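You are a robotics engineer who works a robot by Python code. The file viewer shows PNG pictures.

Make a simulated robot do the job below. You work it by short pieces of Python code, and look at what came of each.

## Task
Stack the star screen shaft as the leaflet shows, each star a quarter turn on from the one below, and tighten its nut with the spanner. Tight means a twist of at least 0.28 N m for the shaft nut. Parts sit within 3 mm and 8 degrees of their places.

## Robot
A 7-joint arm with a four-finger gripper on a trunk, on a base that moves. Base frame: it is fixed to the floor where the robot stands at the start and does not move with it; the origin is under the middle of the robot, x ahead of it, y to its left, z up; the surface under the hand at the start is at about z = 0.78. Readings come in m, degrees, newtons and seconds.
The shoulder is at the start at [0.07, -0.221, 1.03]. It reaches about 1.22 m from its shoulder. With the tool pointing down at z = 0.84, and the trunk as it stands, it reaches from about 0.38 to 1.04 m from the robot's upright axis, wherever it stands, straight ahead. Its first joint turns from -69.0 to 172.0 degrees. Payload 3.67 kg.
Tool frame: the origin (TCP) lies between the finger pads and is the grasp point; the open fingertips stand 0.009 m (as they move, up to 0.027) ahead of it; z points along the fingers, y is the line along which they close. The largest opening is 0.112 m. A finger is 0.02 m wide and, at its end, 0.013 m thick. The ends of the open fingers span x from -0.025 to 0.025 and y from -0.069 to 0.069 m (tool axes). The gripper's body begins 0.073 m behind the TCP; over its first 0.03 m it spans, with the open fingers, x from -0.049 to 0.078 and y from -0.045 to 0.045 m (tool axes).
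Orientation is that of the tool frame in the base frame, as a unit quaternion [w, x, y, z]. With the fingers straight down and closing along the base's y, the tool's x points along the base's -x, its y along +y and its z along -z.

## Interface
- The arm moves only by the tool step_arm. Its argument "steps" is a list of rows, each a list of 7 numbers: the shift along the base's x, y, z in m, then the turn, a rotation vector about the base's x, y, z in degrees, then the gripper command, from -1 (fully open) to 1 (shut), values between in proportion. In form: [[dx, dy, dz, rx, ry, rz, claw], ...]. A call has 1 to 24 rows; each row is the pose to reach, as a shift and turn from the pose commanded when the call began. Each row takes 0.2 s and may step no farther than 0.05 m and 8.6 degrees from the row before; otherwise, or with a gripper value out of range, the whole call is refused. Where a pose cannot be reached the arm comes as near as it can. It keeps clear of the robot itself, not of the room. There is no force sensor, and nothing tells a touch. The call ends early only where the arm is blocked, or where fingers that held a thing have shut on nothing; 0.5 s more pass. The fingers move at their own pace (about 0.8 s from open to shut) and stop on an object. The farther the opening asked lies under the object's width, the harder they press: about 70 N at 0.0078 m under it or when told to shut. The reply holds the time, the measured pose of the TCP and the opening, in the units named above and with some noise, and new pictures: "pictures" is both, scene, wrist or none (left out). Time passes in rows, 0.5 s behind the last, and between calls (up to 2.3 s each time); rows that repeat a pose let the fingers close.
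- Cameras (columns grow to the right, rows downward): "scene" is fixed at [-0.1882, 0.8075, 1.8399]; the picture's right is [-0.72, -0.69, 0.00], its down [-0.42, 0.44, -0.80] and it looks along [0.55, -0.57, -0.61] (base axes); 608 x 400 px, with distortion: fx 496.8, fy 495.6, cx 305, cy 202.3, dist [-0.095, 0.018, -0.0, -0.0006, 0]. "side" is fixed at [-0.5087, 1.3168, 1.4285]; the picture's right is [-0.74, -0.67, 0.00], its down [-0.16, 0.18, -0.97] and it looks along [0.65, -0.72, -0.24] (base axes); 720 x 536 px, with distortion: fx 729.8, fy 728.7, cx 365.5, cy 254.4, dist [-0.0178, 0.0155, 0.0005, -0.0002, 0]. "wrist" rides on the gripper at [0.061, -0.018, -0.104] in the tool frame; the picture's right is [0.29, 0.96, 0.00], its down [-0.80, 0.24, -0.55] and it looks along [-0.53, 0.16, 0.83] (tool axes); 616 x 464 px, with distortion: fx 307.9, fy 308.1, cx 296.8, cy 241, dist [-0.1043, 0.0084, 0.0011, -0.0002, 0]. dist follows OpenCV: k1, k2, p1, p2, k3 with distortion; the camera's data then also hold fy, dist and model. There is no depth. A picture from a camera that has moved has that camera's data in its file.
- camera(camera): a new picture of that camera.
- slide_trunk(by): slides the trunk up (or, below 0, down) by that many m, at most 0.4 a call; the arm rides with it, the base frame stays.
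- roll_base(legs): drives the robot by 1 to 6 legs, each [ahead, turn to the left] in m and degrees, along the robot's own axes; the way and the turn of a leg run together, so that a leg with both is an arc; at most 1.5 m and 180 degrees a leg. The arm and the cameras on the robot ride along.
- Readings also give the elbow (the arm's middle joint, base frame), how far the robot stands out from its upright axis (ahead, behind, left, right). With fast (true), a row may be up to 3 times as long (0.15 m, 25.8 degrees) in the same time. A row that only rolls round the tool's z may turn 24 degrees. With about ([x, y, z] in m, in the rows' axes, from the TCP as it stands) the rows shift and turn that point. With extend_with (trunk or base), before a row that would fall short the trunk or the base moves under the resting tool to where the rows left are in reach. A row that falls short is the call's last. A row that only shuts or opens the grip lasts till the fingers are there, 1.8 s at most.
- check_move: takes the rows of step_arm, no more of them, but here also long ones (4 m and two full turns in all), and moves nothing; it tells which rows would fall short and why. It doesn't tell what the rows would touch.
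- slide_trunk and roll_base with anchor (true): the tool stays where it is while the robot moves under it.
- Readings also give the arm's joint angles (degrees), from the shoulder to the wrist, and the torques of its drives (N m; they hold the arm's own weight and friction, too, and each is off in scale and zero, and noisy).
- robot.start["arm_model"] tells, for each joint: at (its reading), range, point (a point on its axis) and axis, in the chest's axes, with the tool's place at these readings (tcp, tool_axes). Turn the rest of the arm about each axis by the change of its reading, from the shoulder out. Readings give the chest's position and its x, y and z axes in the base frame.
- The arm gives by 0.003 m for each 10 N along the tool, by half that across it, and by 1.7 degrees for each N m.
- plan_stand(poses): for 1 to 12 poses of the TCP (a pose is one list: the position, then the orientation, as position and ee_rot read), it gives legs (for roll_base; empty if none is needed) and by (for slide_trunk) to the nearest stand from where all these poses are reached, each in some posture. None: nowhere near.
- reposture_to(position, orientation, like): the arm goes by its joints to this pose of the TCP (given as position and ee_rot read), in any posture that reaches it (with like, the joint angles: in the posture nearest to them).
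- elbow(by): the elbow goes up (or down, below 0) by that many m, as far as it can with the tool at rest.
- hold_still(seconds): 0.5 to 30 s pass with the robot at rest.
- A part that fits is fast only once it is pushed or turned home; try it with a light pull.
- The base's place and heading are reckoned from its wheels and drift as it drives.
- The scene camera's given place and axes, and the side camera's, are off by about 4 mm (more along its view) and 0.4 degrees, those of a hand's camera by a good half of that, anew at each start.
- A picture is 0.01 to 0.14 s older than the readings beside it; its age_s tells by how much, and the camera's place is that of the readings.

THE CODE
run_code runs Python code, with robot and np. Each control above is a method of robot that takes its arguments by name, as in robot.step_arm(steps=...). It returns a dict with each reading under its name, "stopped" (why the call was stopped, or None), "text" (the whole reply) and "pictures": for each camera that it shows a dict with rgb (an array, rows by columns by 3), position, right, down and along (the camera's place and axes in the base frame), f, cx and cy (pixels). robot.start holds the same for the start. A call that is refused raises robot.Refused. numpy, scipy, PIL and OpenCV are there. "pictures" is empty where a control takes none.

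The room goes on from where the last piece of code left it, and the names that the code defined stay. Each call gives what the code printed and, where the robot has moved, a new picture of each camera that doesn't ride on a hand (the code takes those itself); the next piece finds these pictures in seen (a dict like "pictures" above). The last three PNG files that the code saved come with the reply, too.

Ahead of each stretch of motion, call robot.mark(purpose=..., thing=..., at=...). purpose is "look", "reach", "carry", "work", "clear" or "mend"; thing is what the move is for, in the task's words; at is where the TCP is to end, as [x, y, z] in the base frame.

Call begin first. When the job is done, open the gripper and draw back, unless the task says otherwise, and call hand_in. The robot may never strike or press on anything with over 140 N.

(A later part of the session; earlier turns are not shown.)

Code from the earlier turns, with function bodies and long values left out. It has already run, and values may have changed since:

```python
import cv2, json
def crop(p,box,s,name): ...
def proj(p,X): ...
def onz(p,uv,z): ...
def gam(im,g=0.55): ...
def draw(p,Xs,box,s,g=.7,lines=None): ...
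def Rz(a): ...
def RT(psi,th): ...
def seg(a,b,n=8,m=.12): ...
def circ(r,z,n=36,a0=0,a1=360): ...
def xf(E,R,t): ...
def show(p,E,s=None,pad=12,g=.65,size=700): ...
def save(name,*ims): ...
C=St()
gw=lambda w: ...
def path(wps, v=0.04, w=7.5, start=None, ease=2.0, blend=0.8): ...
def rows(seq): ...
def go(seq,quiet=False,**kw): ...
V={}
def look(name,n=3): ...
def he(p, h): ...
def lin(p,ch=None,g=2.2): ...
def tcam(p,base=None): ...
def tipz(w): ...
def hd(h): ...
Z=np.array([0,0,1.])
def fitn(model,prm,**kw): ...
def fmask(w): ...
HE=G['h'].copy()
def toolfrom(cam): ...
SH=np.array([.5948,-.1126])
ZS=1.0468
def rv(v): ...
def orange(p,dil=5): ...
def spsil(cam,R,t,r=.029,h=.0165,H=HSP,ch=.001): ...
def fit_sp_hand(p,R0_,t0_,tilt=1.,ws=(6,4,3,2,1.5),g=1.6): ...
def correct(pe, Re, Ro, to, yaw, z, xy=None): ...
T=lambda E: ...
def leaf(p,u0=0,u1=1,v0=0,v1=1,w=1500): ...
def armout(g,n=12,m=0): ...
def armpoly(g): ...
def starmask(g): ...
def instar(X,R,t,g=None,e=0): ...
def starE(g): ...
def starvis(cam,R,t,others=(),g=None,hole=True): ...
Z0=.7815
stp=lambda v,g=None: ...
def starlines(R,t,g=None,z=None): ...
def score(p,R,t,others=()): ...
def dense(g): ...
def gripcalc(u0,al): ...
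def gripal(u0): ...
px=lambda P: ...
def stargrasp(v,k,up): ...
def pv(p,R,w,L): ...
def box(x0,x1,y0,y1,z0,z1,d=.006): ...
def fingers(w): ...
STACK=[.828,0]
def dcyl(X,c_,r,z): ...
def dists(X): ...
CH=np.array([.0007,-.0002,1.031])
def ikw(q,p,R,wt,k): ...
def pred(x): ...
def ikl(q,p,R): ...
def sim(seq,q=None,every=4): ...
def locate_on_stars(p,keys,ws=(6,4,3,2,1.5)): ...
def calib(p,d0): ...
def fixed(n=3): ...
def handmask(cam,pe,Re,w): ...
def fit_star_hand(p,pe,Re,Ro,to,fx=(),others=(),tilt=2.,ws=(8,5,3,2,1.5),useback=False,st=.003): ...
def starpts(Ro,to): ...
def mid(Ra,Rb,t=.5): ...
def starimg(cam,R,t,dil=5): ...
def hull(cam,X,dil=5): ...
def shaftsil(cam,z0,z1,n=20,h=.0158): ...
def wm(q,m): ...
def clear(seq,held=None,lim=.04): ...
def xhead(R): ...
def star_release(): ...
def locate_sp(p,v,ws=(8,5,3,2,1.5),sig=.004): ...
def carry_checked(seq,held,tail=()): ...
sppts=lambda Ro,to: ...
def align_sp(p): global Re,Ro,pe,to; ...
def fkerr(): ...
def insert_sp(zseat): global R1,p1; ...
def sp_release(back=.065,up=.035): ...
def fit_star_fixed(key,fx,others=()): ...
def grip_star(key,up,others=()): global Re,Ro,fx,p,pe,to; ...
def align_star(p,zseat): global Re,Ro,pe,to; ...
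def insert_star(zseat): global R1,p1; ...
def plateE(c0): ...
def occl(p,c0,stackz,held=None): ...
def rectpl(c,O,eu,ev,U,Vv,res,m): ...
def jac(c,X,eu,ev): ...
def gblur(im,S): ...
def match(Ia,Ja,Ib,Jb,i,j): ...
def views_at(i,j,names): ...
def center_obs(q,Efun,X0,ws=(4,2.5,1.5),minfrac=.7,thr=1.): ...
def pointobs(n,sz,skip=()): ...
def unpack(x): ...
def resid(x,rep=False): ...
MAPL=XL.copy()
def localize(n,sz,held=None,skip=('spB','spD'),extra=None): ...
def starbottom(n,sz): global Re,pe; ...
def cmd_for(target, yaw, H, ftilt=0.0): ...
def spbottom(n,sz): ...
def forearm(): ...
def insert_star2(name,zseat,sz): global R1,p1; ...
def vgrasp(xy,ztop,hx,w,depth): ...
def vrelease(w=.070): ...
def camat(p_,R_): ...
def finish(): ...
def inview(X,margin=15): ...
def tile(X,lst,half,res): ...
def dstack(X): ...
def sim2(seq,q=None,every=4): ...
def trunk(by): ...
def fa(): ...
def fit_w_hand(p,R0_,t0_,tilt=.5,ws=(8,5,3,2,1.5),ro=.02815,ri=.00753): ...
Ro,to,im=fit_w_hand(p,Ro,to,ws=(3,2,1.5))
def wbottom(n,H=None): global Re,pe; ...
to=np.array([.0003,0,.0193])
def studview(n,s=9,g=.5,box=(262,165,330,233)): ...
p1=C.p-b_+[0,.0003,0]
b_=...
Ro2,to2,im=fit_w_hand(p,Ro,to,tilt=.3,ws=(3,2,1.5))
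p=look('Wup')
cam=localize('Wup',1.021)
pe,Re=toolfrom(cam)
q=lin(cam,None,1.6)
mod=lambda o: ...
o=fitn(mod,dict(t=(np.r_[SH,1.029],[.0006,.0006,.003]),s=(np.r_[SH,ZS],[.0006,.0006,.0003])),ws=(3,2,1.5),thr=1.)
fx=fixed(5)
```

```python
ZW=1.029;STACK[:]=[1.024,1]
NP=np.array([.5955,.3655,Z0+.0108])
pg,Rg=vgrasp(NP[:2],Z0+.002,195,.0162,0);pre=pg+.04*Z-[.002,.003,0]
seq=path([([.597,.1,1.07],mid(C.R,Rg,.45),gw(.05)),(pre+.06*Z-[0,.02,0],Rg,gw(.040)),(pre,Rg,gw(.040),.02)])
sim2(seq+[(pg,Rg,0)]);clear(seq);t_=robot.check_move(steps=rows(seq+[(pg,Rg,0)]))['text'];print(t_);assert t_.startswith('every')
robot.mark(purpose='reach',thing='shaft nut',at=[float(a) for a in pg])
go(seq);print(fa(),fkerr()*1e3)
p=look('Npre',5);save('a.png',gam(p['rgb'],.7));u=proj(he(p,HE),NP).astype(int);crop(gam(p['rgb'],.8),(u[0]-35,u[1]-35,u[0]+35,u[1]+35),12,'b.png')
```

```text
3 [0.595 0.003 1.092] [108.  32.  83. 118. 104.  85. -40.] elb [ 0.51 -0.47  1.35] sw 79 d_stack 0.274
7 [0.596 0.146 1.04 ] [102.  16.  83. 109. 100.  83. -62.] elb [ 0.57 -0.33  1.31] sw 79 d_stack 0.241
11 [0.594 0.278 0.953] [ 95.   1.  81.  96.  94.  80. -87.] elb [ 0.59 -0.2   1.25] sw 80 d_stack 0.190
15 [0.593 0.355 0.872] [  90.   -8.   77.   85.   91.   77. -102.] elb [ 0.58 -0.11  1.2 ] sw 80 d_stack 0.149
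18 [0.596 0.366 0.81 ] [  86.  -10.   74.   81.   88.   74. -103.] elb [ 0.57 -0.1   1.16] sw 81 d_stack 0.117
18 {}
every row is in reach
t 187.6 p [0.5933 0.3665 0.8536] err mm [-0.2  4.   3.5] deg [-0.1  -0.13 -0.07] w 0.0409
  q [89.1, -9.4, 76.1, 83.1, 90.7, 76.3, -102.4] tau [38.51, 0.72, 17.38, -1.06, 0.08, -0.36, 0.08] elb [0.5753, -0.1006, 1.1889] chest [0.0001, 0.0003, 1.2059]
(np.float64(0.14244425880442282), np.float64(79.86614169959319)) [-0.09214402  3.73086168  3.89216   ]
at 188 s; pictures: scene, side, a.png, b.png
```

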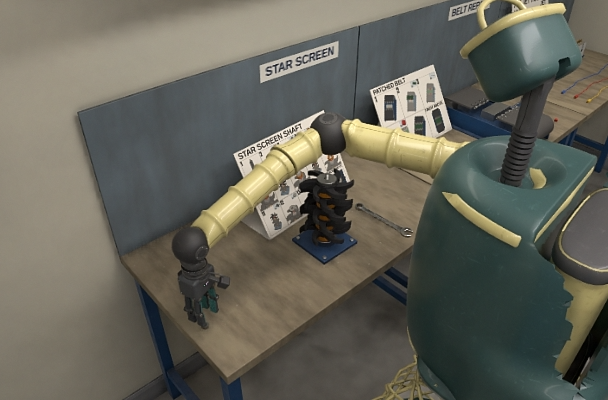

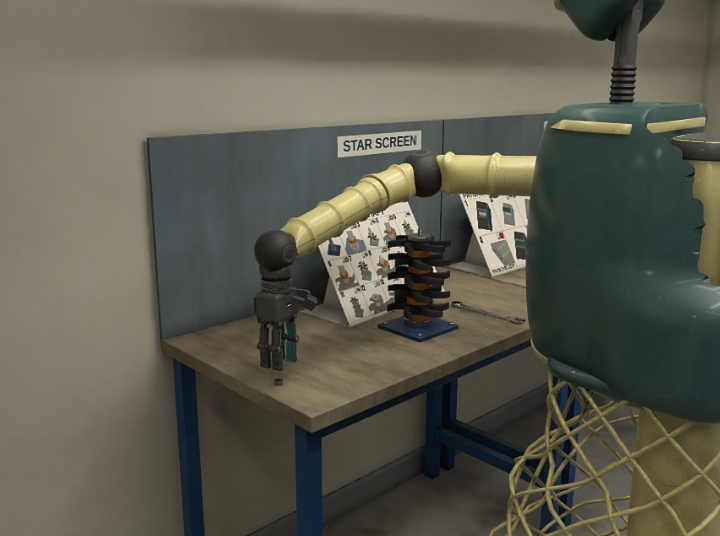

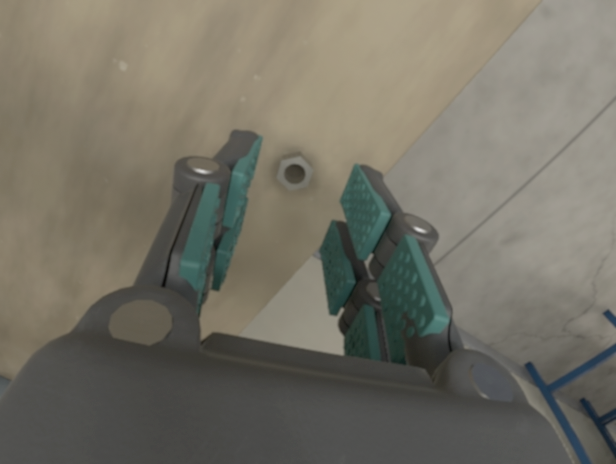

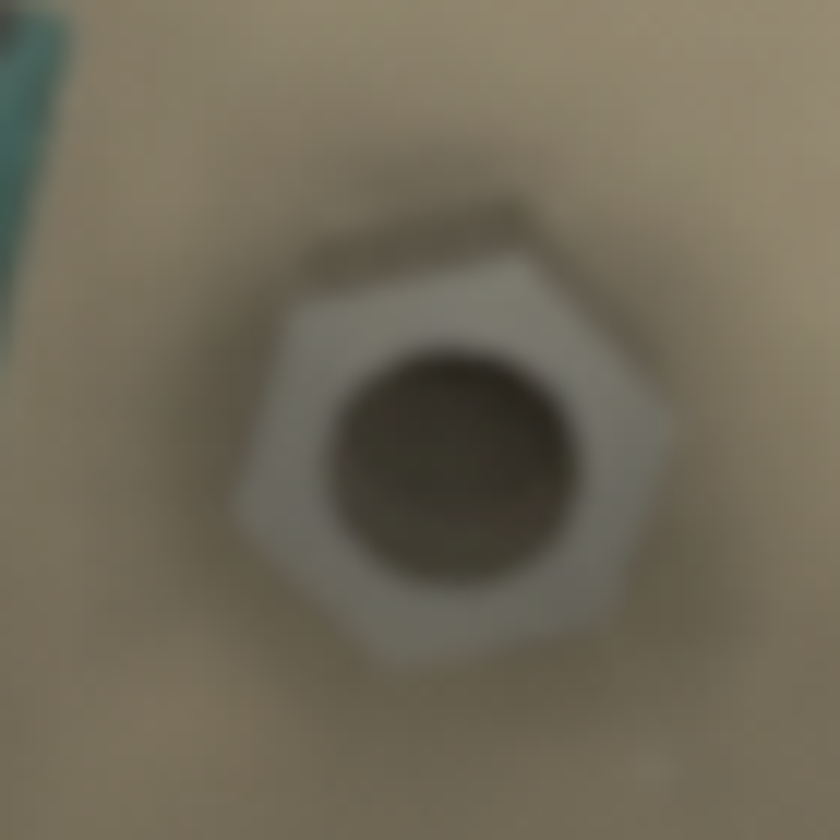

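```python
def hexE(af,z=0,n=6,m=.18):
    r_=af/2/np.cos(np.pi/6);c=[r_*hd(60*k)+z*Z for k in range(7)]
    return np.vstack([seg(c[k],c[k+1],n,m) for k in range(6)])
def hexL(af,z=0): return np.array([af/2/np.cos(np.pi/6)*hd(60*k)+z*Z for k in range(7)])
cam=he(p,HE);q=lin(cam,None,1.4)
u0=u-35;cs=np.array([[525,250],[675,420],[605,622],[400,665],[233,505],[292,312]])/12+u0-.5
X=np.array([onz(cam,c,NP[2]) for c in cs]);c0=X.mean(0);ang=np.degrees(np.arctan2(*(X-c0)[:,1::-1].T));print(c0,np.linalg.norm(X-c0,axis=1)*2*np.cos(np.pi/6),ang%60)
a0=np.degrees(np.angle(np.exp(6j*np.radians(ang)).sum()))/6
mod=lambda o:[(q,xf(np.vstack([hexE(o['af']),circ(o['ri'],0,24)]),Rz(o['a']),np.r_[o['t'],NP[2]]))]
o=fitn(mod,dict(t=(c0[:2],.002),a=(a0,6),af=(.018,.002),ri=(.006,.001)),ws=(3,2,1.5),thr=.7);save('a.png',show(cam,mod(o)[0][1]))
pe,Re=toolfrom(cam);print((pe-C.p)*1e3,C.last['text'])
print(robot.check_move(steps=rows([(pg-[0,.003,0],Rg,0)]))['text'])
```

```text
[0.59634214 0.36721858 0.7923    ] [0.01907777 0.01838818 0.01874759 0.0185195  0.01868712 0.01847987] [14.28033289 13.96054286 13.48674576 16.66563668 12.14035049 16.36688078]
t=[0.59653 0.36724] a=14.88558 af=0.01869 ri=0.00608
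  pts ['60/60:0.07']
[1.49804898 4.20005517 2.5292208 ] clock: 187.6
position: [0.5933, 0.3665, 0.8536]
ee_rot: [0.001, -0.13, 0.992, -0.001]
gripper_width: 0.0409
joint angles: [89.1, -9.4, 76.1, 83.1, 90.7, 76.3, -102.4]
joint torques: [38.51, 0.72, 17.38, -1.06, 0.08, -0.36, 0.08]
elbow: [0.5753, -0.1006, 1.1889]
joints allow a turn about the tool's z of: [270.0, -70.0]
trunk travel left (down, up): [-0.658, 0.182]
robot x, y, heading: [-0.0018, 0.0036, 0.2]
stands out: [0.665, 0.28, 0.412, 0.3]
chest position: [0.0001, 0.0003, 1.2059]
chest axes: [[1.0, 0.0, -0.0002], [0.0, 1.0, 0.0001], [0.0002, -0.0001, 1.0]]
every row is in reach
at 188 s; pictures: scene, side, a.png
```

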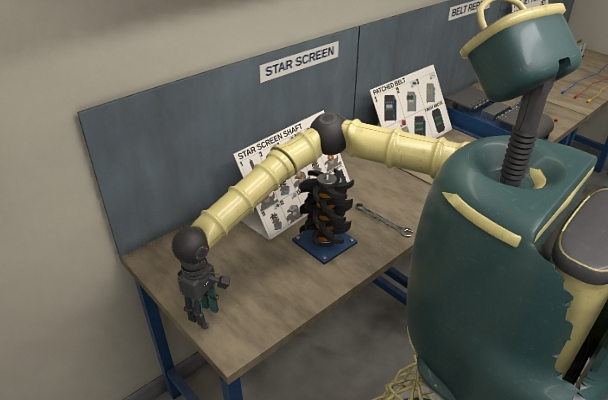

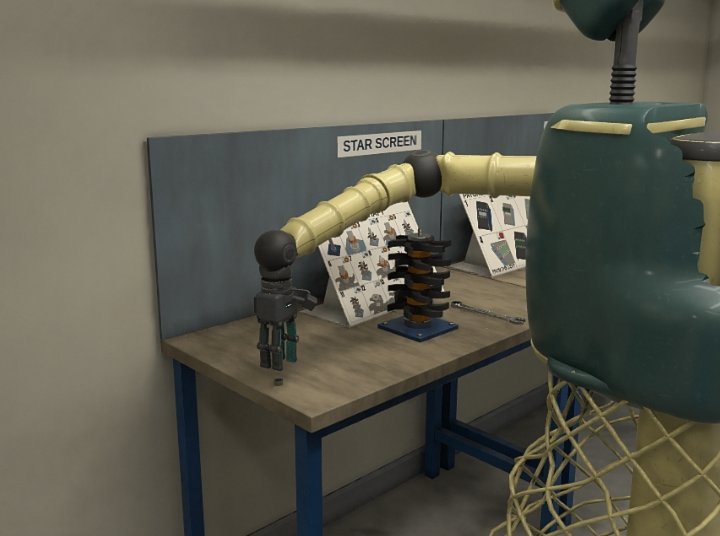

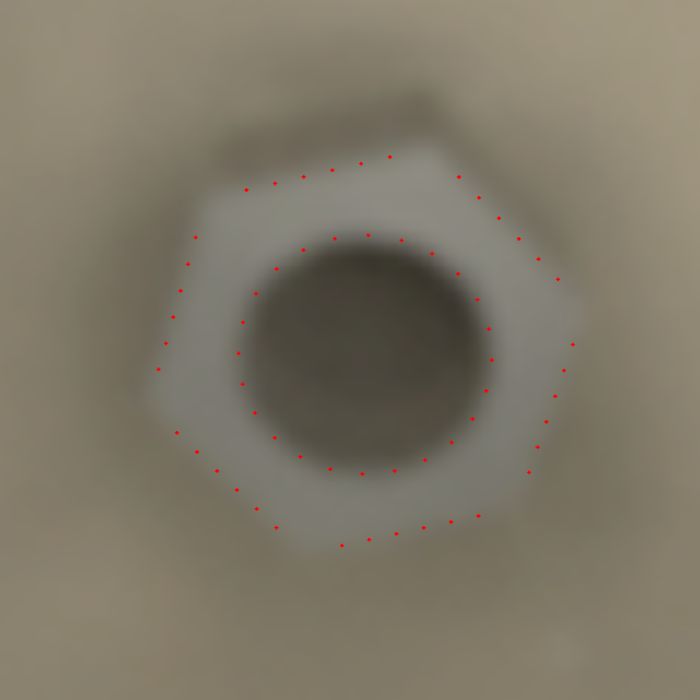

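```python
HN=.010;ztop=.7904
mod=lambda o:[(q,xf(np.vstack([hexE(o['af']),circ(o['ri'],0,24)]),Rz(o['a']),np.r_[o['t'],ztop]))]
o=fitn(mod,dict(t=(c0[:2],.002),a=(a0,6),af=(.019,.002),ri=(.006,.001)),ws=(3,2,1.5),thr=.7)
tN=np.r_[o['t'],ztop];aN=o['a'];off=pe-C.p
pg,Rg=vgrasp(tN[:2],ztop,aN+210,.0162,.0075);pq=pg-off;print(pq)
go(path([(pq+.014*Z,Rg,gw(.034),.015),(pq,Rg,gw(.030),.01)])+[(pq,Rg,gw(.0122))]);print(fkerr()*1e3,fa())
p=look('Ng',5)
def fit_n_hand(p,a,t0_,tilt=.5,ws=(6,4,3,2,1.5),sz=.003,usemask=False):
    q=tcam(lin(p,None,1.4));q['mask']=fmask(p['w']) if usemask else None;F=np.diag([1.,-1,-1])
    mod=lambda o:[(q,xf(np.vstack([hexE(.0189),circ(.00615,0,24)]),F@rv(np.r_[o['r'],0])@Rz(o['a']),o['t']))]
    o=fitn(mod,dict(t=(t0_,[.003,.003,sz]),r=([0,0],tilt),a=(a,8)),ws=ws,thr=.7)
    return o,show(q,mod(o)[0][1],pad=25)
o,im=fit_n_hand(p,30,np.array([0,0,tipz(.0162)-.0075]));save('a.png',im);save('b.png',gam(p['rgb'],.7))
```

```text
t=[0.59718 0.36762] a=14.88448 af=0.01891 ri=0.00615
  pts ['60/60:0.07']
[0.59568244 0.36341802 0.80694406]
t 189.7 p [0.5966 0.3671 0.8083] err mm [0.9 3.7 1.4] deg [-0.19  0.17 -0.07] w 0.016
  q [86.5, -10.3, 73.6, 80.8, 89.1, 74.0, -133.1] tau [38.52, -2.4, 17.0, -2.23, 0.13, -0.13, 0.29] elb [0.5738, -0.0939, 1.1649] chest [0.0001, 0.0005, 1.2059]
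[0.60767518 4.71423778 2.5386421 ] (np.float64(0.12062658855751145), np.float64(79.66628042754087))
t=[ 0.00015 -0.00033  0.01701] r=[0.10201 0.08138] a=29.29534
  pts ['49/60:0.16']
at 190 s; pictures: scene, side, a.png, b.png
```

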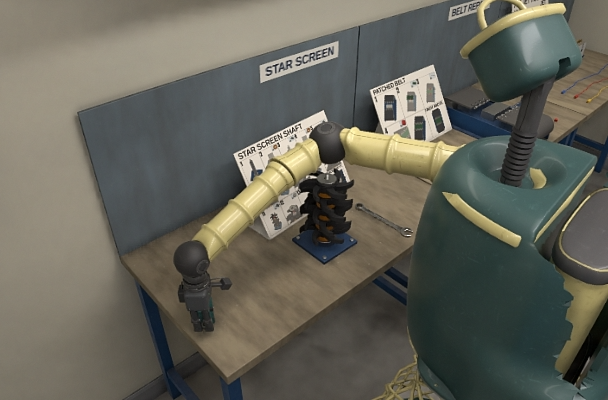

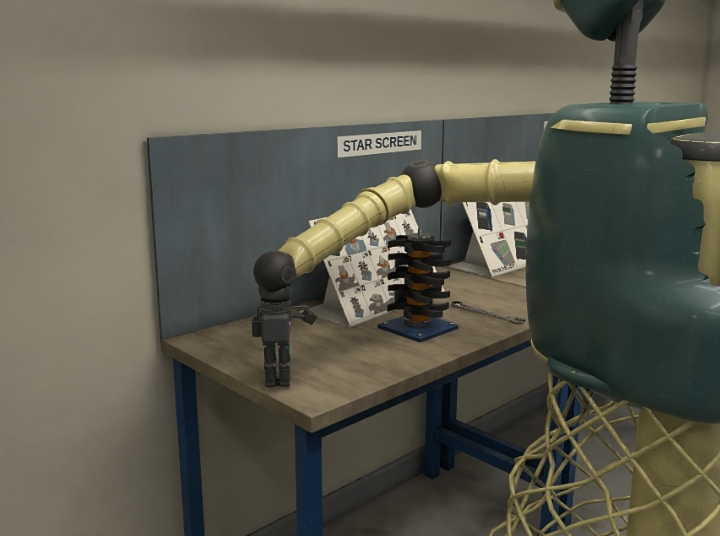

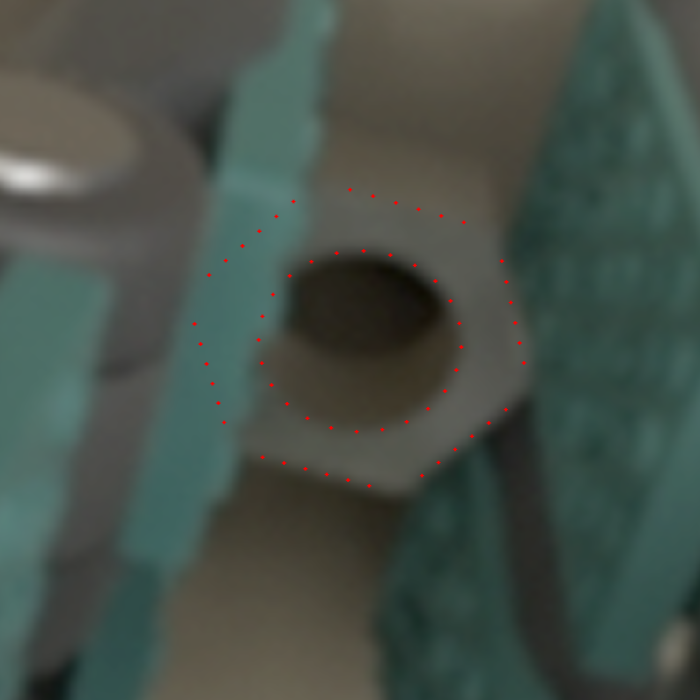

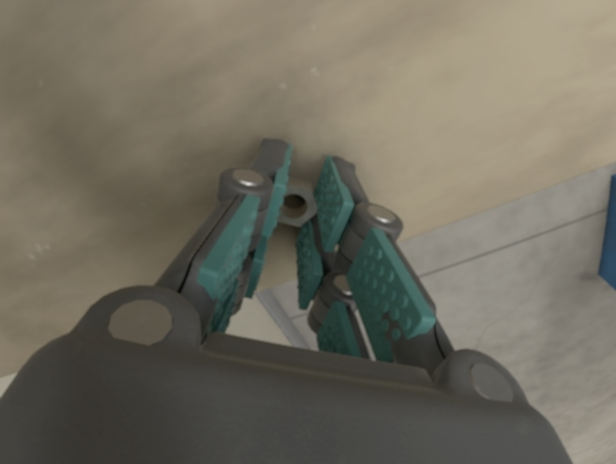

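```python
to=np.array([.0001,-.0001,.0172]);Ro=np.diag([1.,-1,-1]);CH[2]=1.207
fm=fmask(.016)
for hx in (200,215,225,235):
    cam=camat(np.r_[SH,1.077],RT(hx,0));X=np.array(MAPL);uv=proj(cam,X);d_=(X-cam['position']);ok=(uv[:,0]>8)&(uv[:,0]<608)&(uv[:,1]>8)&(uv[:,1]<456)&(d_@cam['along']/np.linalg.norm(d_,axis=1)>.55)
    m=occl(dict(w=.016,rgb=p['rgb']),cam,1.021);ii=uv[ok].astype(int);print(hx,(~m[ii[:,1],ii[:,0]]).sum())
Rp=RT(230,0);pp=np.r_[SH,ZS+.0035+HN]-Rp@to-[.002,.0028,.0003];print(pp)
seq=path([(C.p+.05*Z,None,None,.03),([.596,.1,1.07],mid(C.R,Rp,.55),None),(pp+.022*Z+[.0,.03,0],Rp,None),(pp+.011*Z,Rp,None,.02),(pp,Rp,None,.01)])
npts=hexL(.019,HN)+to
carry_checked(seq,npts,[(pp-.02*Z,Rp,C.g)]);sim2(seq)
robot.mark(purpose='carry',thing='shaft nut',at=[float(a) for a in pp-.004*Z])
go(seq);p=look('Nal',5);o,im=fit_n_hand(p,30,to,ws=(3,2,1.5));save('b.png',gam(p['rgb'],.7))
def nbottom(n):
    global pe,Re
    pe,Re=toolfrom(localize(n,1.021));b_=pe+Re@(to+[0,0,HN])-[*SH,ZS]
    print('bottom',(b_*1e3).round(2),'tilt',np.degrees(Re[:2,2]).round(2),'hx %.2f'%xhead(Re),'tool-cmd',((pe-V[n]['cp'])*1e3).round(2),'fkerr',(fkerr()*1e3).round(2));return b_
b_=nbottom('Nal');save('a.png',studview('Nal'))
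```

```text
200 96
215 110
225 113
235 112
[ 0.59278767 -0.11525912  1.0772    ]
20 {('fing', 'table'): (0.0035, 0), ('held', 'table'): (0.0028, 0), ('fing', 'stack'): (0.0307, 19), ('fing', 'shaft'): (0.0046, 19), ('held', 'shaft'): (0.0041, 19), ('held', 'stack'): (0.03, 19)}
every row is in reach
3 [0.596 0.321 0.891] [  92.   -4.   77.   90.   92.   77. -132.] elb [ 0.59 -0.15  1.22] sw 79 d_stack 0.123
7 [0.596 0.202 0.987] [  99.   10.   81.  104.   97.   81. -134.] elb [ 0.58 -0.27  1.28] sw 79 d_stack 0.170
11 [0.596 0.078 1.073] [ 104.   24.   85.  113.  102.   86. -140.] elb [ 0.55 -0.4   1.32] sw 80 d_stack 0.221
15 [ 0.593 -0.071  1.096] [ 106.   41.   85.  121.  103.   89. -150.] elb [ 0.47 -0.54  1.32] sw 83 d_stack 0.262
19 [ 0.593 -0.115  1.077] [ 105.   46.   84.  123.  101.   89. -154.] elb [ 0.44 -0.57  1.3 ] sw 84 d_stack 0.252
t 194.1 p [ 0.593  -0.1124  1.0774] err mm [0.2 2.9 0.2] deg [-0.01 -0.26  0.05] w 0.016
  q [104.5, 46.1, 84.9, 123.2, 101.2, 88.9, -153.5] tau [31.11, -4.41, 15.08, -4.62, 0.13, -0.44, 0.13] elb [0.447, -0.5696, 1.3] chest [0.0011, -0.0006, 1.2066]
t=[-0.00029  0.00012  0.01796] r=[ 0.35957 -0.05345] a=30.14553
  pts ['54/60:0.39']
leaf 69 0.051 [] [] e [-0.7 -0.7 -1.5 -0.5  2.  -1.6] sd mm [0.13 0.17 0.17]
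bottom [-1.29 -1.94  3.05] tilt [0.06 0.18] hx -130.07 tool-cmd [ 0.69  0.77 -0.15] fkerr [0.64 2.93 0.92]
at 194 s; pictures: scene, side, b.png, a.png
```

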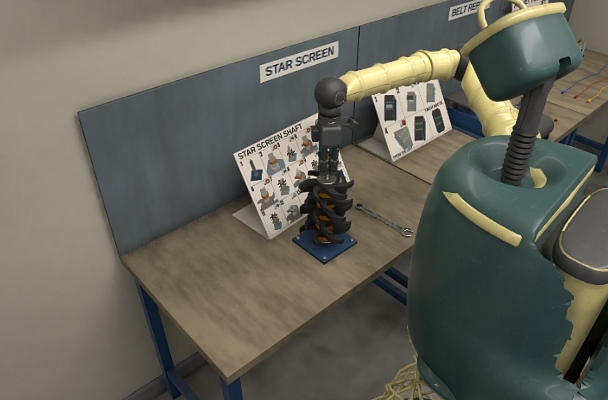

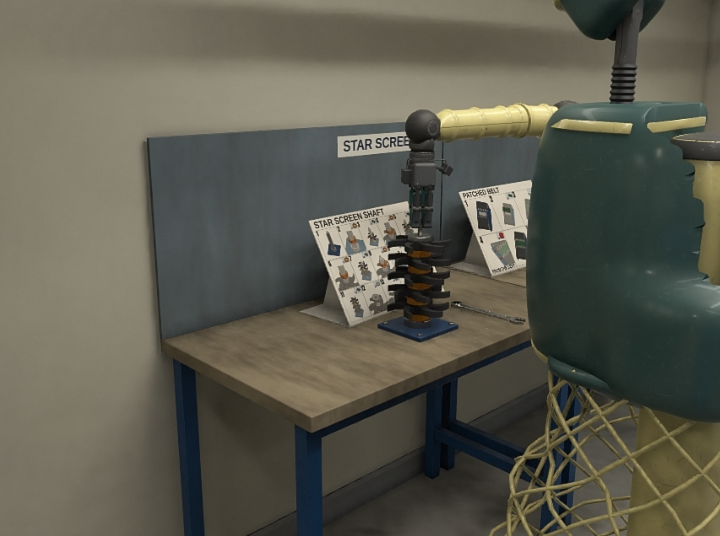

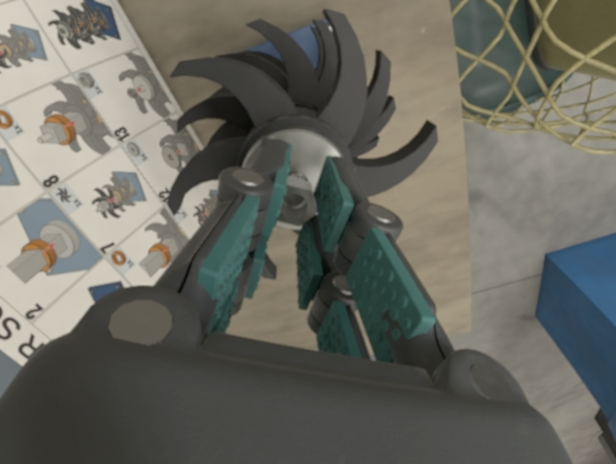

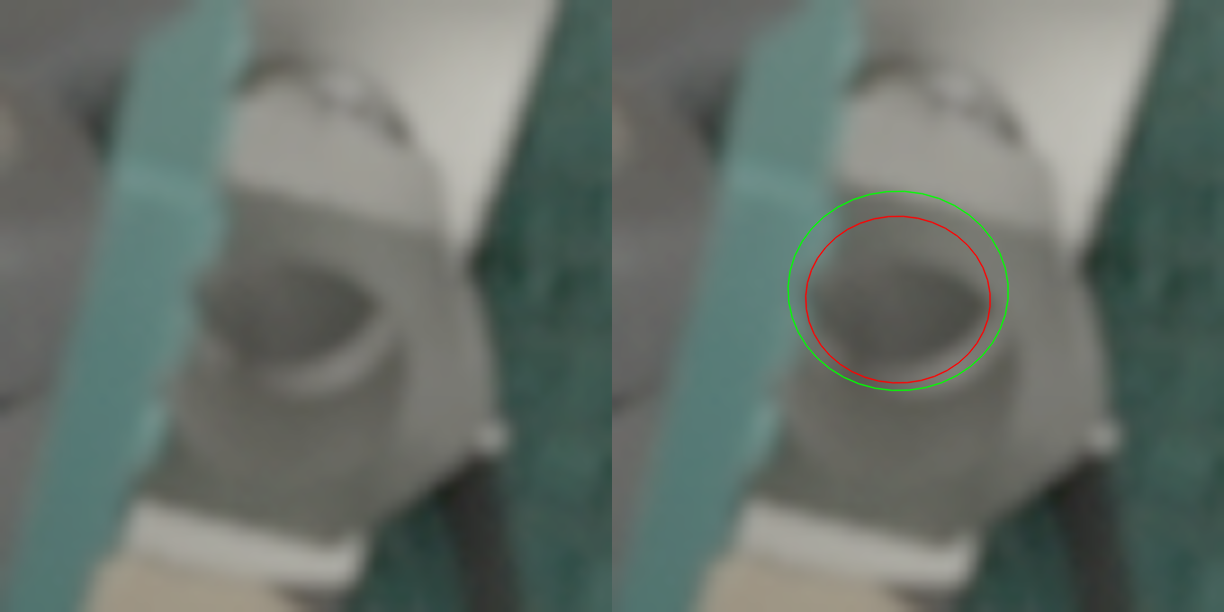

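```python
NB=.00035*hd(230)
p1=C.p-b_+NB
go([(p1+.002*Z,C.R,C.g),(p1+.0003*Z,C.R,C.g)]);p=look('Nal2',5);b_=nbottom('Nal2');save('a.png',studview('Nal2'))
q=np.array(C.last['joint angles']);print((ikl(q,C.p,C.R)-q).round(2))
```

```text
t 194.8 p [ 0.5924 -0.1106  1.0746] err mm [-1.5  3.   0.2] deg [-0.01 -0.26  0.05] w 0.016
  q [104.4, 45.8, 84.8, 123.1, 101.0, 88.8, -153.3] tau [33.18, -4.12, 15.71, -4.29, 0.02, -0.57, 0.08] elb [0.4448, -0.5694, 1.2981] chest [0.001, -0.0006, 1.2066]
leaf 68 0.058 [] [] e [-0.4 -0.4  0.4 -0.3  2.1 -1. ] sd mm [0.13 0.16 0.17]
bottom [-0.06  0.36  1.26] tilt [0.04 0.22] hx -130.07 tool-cmd [0.85 1.38 0.81] fkerr [0.21 3.45 2.  ]
[-0.16  0.41 -0.13  0.03 -0.03  0.01 -0.35]
at 195 s; pictures: scene, side, a.png
```

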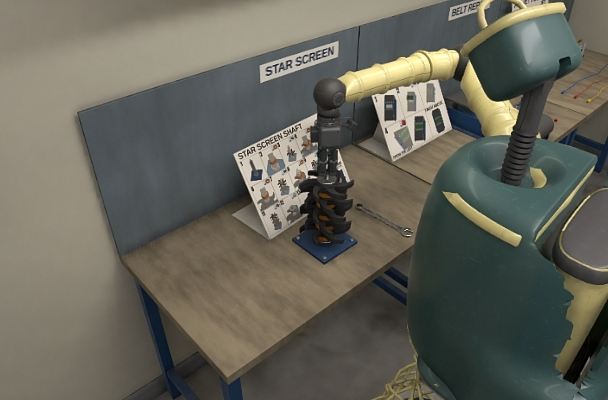

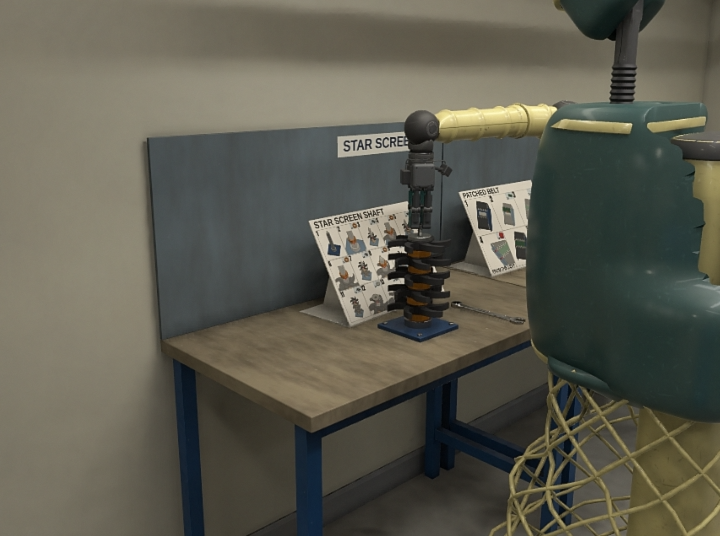

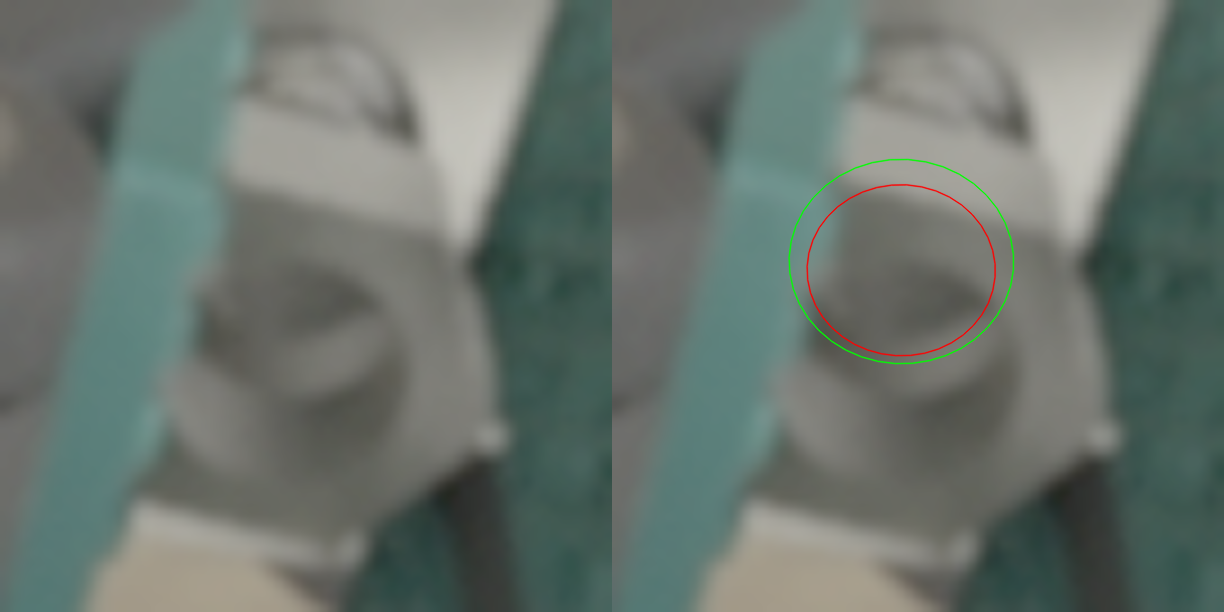

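```python
p1=C.p-b_+NB
go([(p1-.0005*Z,C.R,C.g),(p1-.0022*Z,C.R,C.g),(p1-.0038*Z,C.R,C.g)]);p=look('Nin',5);b_=nbottom('Nin');save('a.png',studview('Nin'))
o,im=fit_n_hand(p,30,to,ws=(3,2,1.5))
fx=fixed(5);crop(fx[1],(395,205,445,255),14,'c.png')
```

```text
t 195.6 p [ 0.5937 -0.1121  1.0705] err mm [0.  2.1 1.1] deg [-0.06 -0.15  0.05] w 0.016
  q [104.1, 46.0, 84.5, 123.1, 100.6, 88.5, -153.4] tau [32.3, -3.23, 15.86, -4.39, -0.22, -0.82, 0.3] elb [0.4442, -0.5702, 1.2999] chest [0.0008, -0.0007, 1.2066]
leaf 68 0.05 [] [] e [ 0.7 -0.3 -0.1 -0.   2.3 -1.8] sd mm [0.13 0.17 0.17]
bottom [-0.25 -0.9  -2.97] tilt [-0.08  0.17] hx -130.05 tool-cmd [0.88 0.77 1.64] fkerr [1.22 2.15 2.06]
t=[-0.00058  0.00009  0.01855] r=[0.22531 0.07785] a=29.83702
  pts ['50/60:0.31']
at 196 s; pictures: scene, side, a.png, c.png
```

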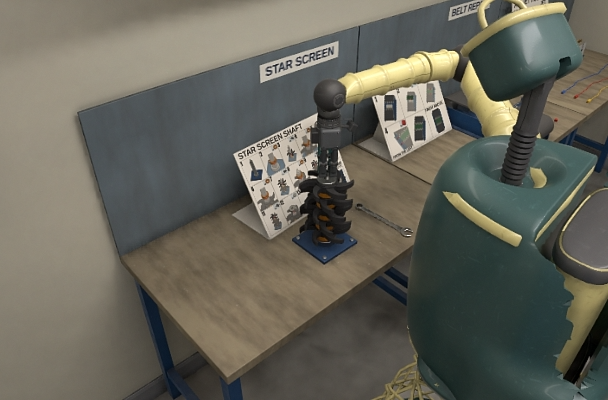

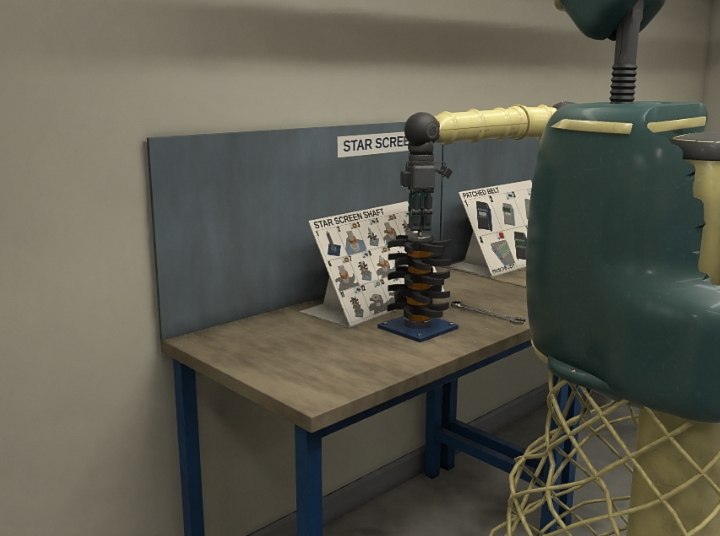

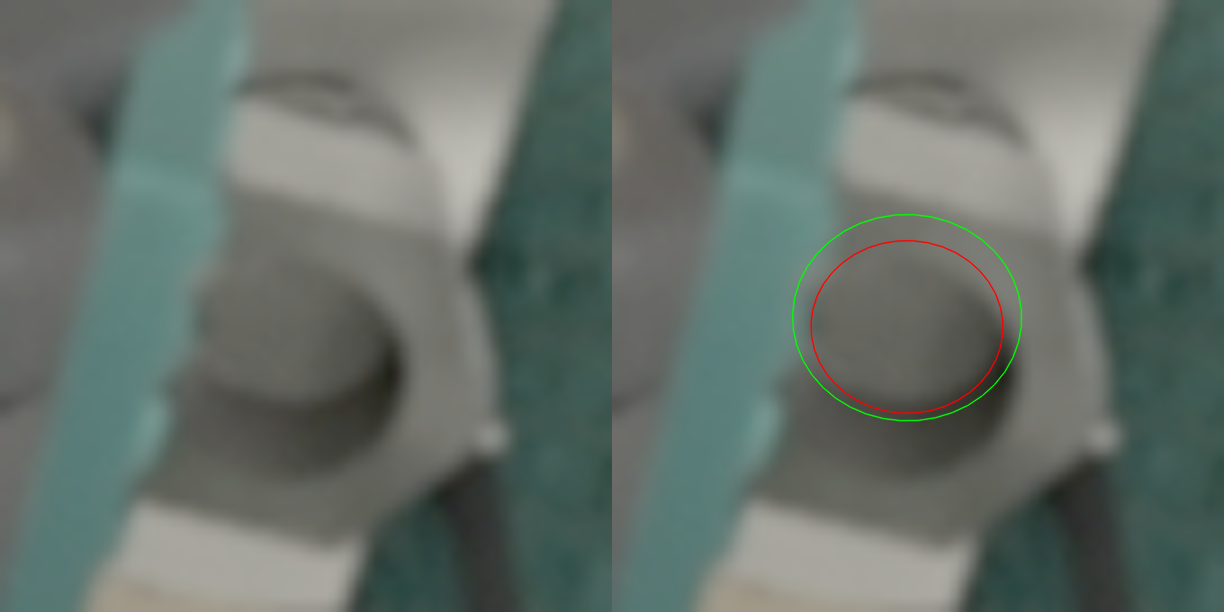

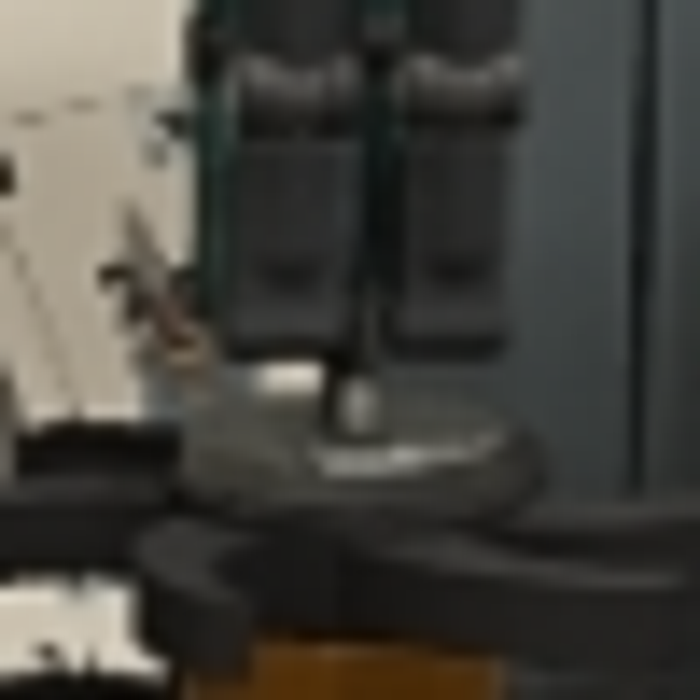

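```python
robot.mark(purpose='work',thing='shaft nut',at=[float(a) for a in C.p-.005*Z])
def helix(deg,dz,step=22.,dxy=(0,0),g=None):
    n=int(np.ceil(abs(deg)/step));g=C.g if g is None else g
    return [(C.p+np.r_[dxy,dz]*(i+1)/n,Rz(deg*(i+1)/n)@C.R,g) for i in range(n)]
p1=C.p+[0,.0003,-.002]
seq=[(p1,Rz(-8)@C.R,C.g)]+[(p1,Rz(-8-a)@C.R,C.g) for a in (18,40,62,84,102,112)]
go(seq);p=look('N1',5);b_=nbottom('N1');save('a.png',studview('N1'));o,im=fit_n_hand(p,30,to,ws=(3,2,1.5))
```

```text
t 197.5 p [ 0.5942 -0.1117  1.0676] err mm [0.5 2.2 0.2] deg [ 0.04  0.25 -0.05] w 0.016
  q [110.4, 45.1, 76.9, 122.9, 103.3, 83.8, -34.6] tau [33.02, -5.37, 15.91, -5.23, -0.4, -0.82, 0.13] elb [0.4403, -0.5654, 1.3322] chest [0.0001, -0.0015, 1.2052]
leaf 46 0.049 ['bolt2'] [-0.7 -0.1] e [-0.3  0.1  1.2  2.4  0.7  0.3] sd mm [0.15 0.14 0.18]
bottom [ 0.42  0.8  -7.42] tilt [-0.15  0.16] hx 109.82 tool-cmd [ 1.73  1.98 -0.81] fkerr [-0.14  1.61  0.71]
t=[ 0.00012 -0.00034  0.01712] r=[ 0.06869 -0.08096] a=30.93748
  pts ['48/60:0.14']
at 197 s; pictures: scene, side, a.png
```

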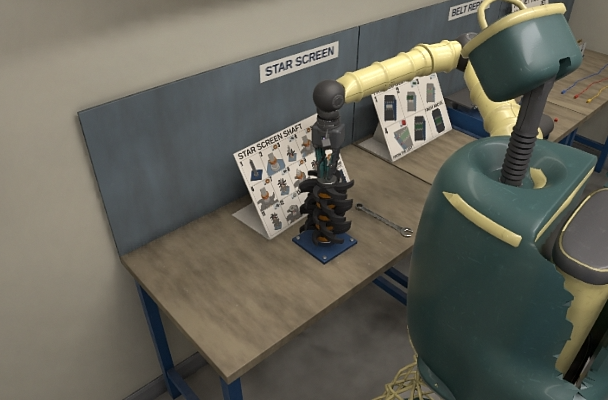

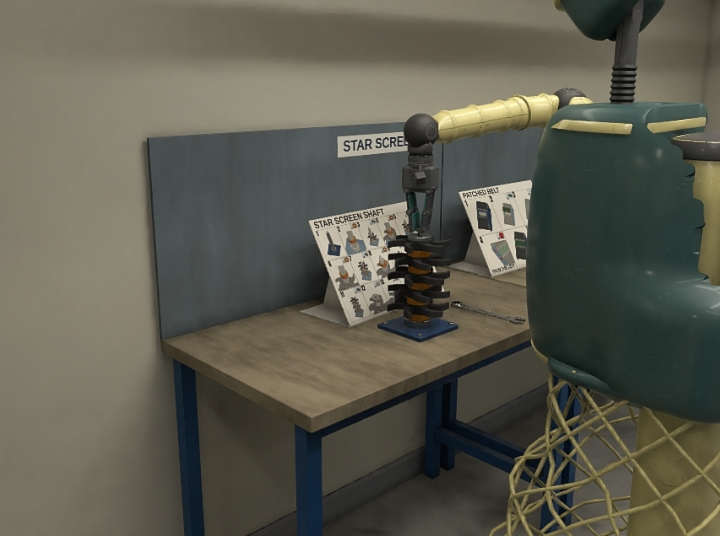

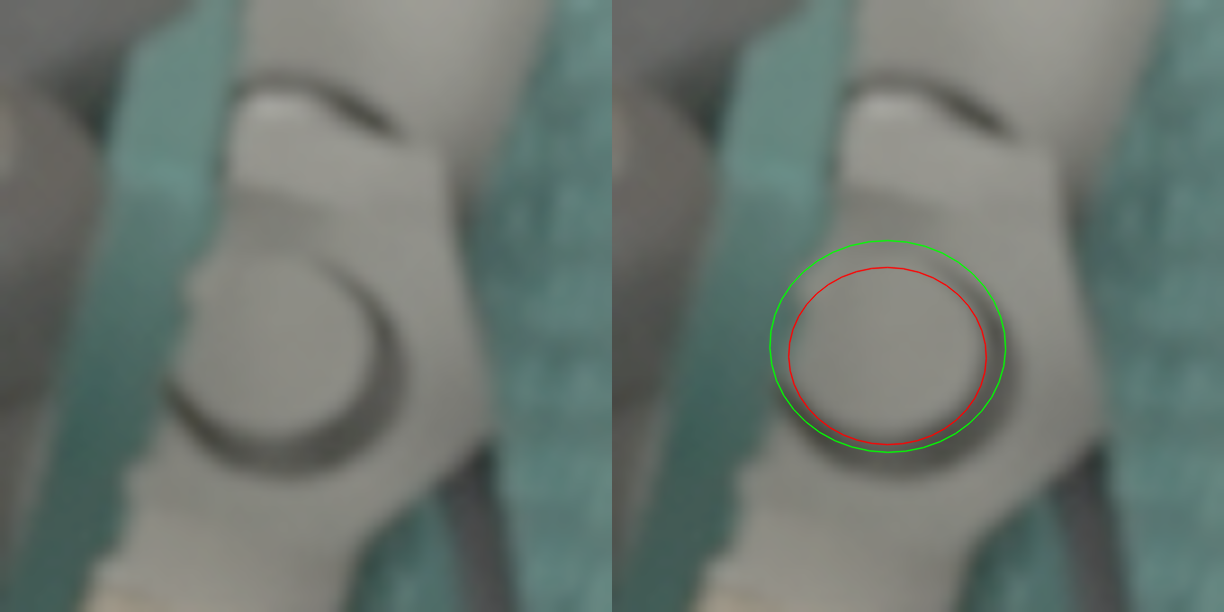

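```python
p1=C.p+[-.0003,-.0005,-.004]
go([((C.p+p1)/2,C.R,C.g),(p1,C.R,C.g)]);p=look('N2',5);b_=nbottom('N2');save('a.png',studview('N2'));o,im=fit_n_hand(p,30,to,ws=(3,2,1.5))
fx=fixed(5);crop(fx[1],(395,205,445,255),14,'c.png')
```

```text
t 198.2 p [ 0.593  -0.1114  1.064 ] err mm [-0.4  3.   0.6] deg [ 0.1   0.35 -0.21] w 0.016
  q [109.6, 45.3, 77.4, 123.0, 102.7, 84.0, -34.3] tau [31.05, -5.5, 13.77, -5.46, -0.54, -0.61, 0.32] elb [0.4412, -0.5642, 1.3287] chest [-0.0003, -0.0015, 1.2054]
leaf 45 0.045 ['bolt2'] [-0.6 -0.1] e [-0.5 -0.3  1.   2.1  0.1  0.6] sd mm [0.15 0.14 0.18]
bottom [ -0.18   0.49 -10.97] tilt [-0.2   0.18] hx 109.71 tool-cmd [ 1.45  2.15 -0.35] fkerr [0.   1.3  1.41]
t=[-0.00306  0.00106  0.0234 ] r=[0.16532 0.31901] a=29.64974
  pts ['51/60:0.30']
at 198 s; pictures: scene, side, a.png, c.png
```

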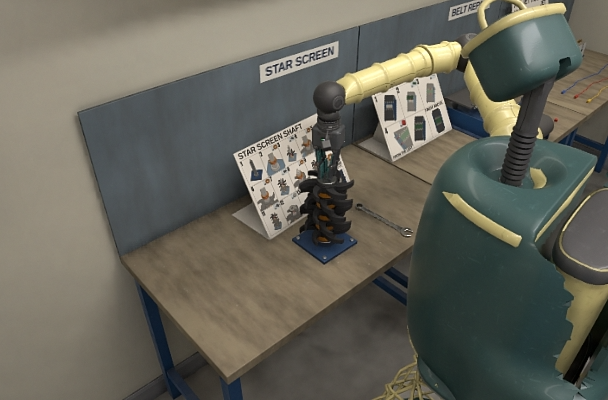

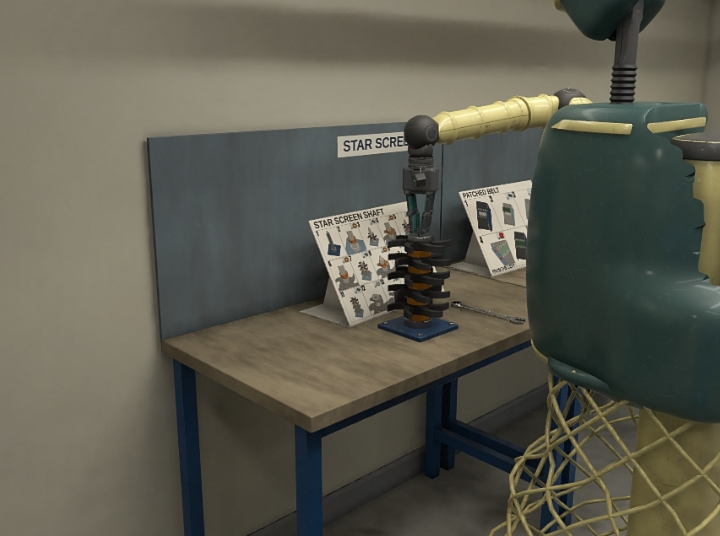

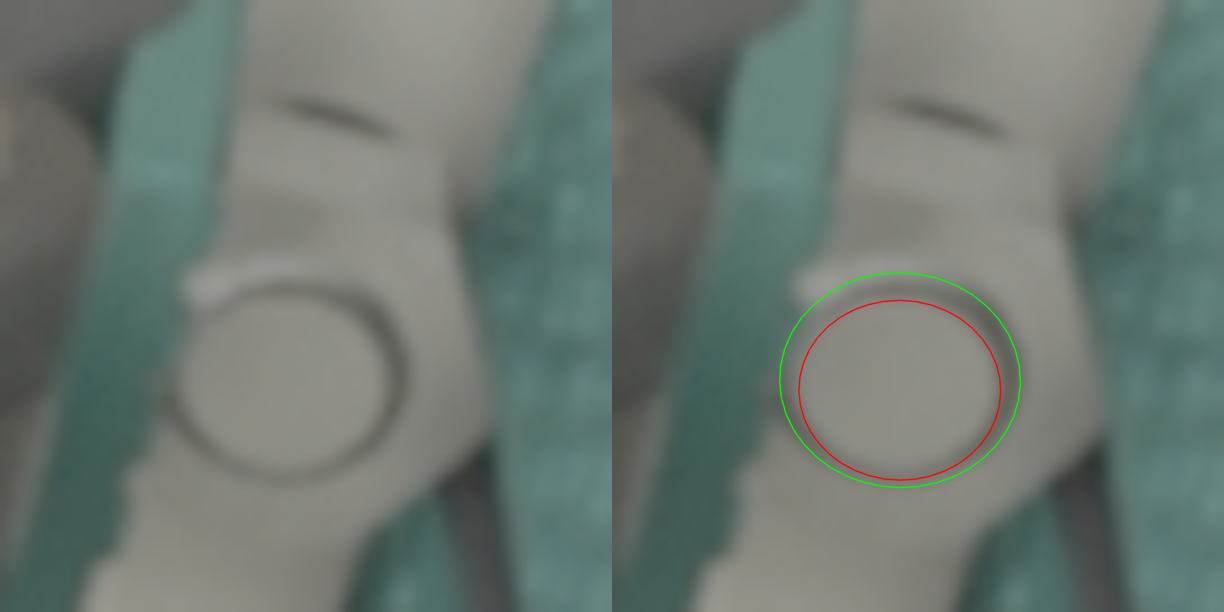

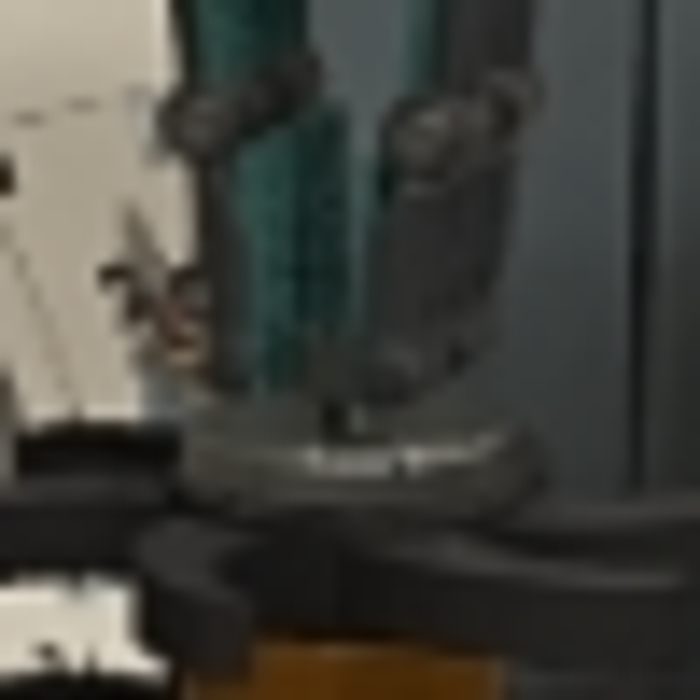

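```python
p1=C.p+[.0001,-.0001,-.0035]
go([((C.p+p1)/2,C.R,C.g),(p1,C.R,C.g)]);p=look('N3',5);b_=nbottom('N3');save('a.png',studview('N3'))
fx=fixed(5);crop(fx[1],(395,205,445,255),14,'c.png')
```

```text
t 198.7 p [ 0.593  -0.1114  1.064 ] err mm [-0.5  3.1  4.1] deg [ 0.04  0.25 -0.21] w 0.016
  q [109.5, 45.3, 77.4, 123.0, 102.6, 84.0, -34.3] tau [26.74, -7.46, 10.39, -4.63, -0.73, -1.29, 0.18] elb [0.4412, -0.5642, 1.3287] chest [-0.0006, -0.0004, 1.205]
leaf 45 0.05 ['bolt2'] [-0.5 -0.1] e [-0.4 -0.1  0.9  2.6  0.4  1. ] sd mm [0.15 0.14 0.18]
bottom [ -0.13   0.49 -10.94] tilt [-0.17  0.2 ] hx 109.68 tool-cmd [1.39 2.25 3.17] fkerr [-0.27  2.41  3.59]
at 199 s; pictures: scene, side, a.png, c.png
```

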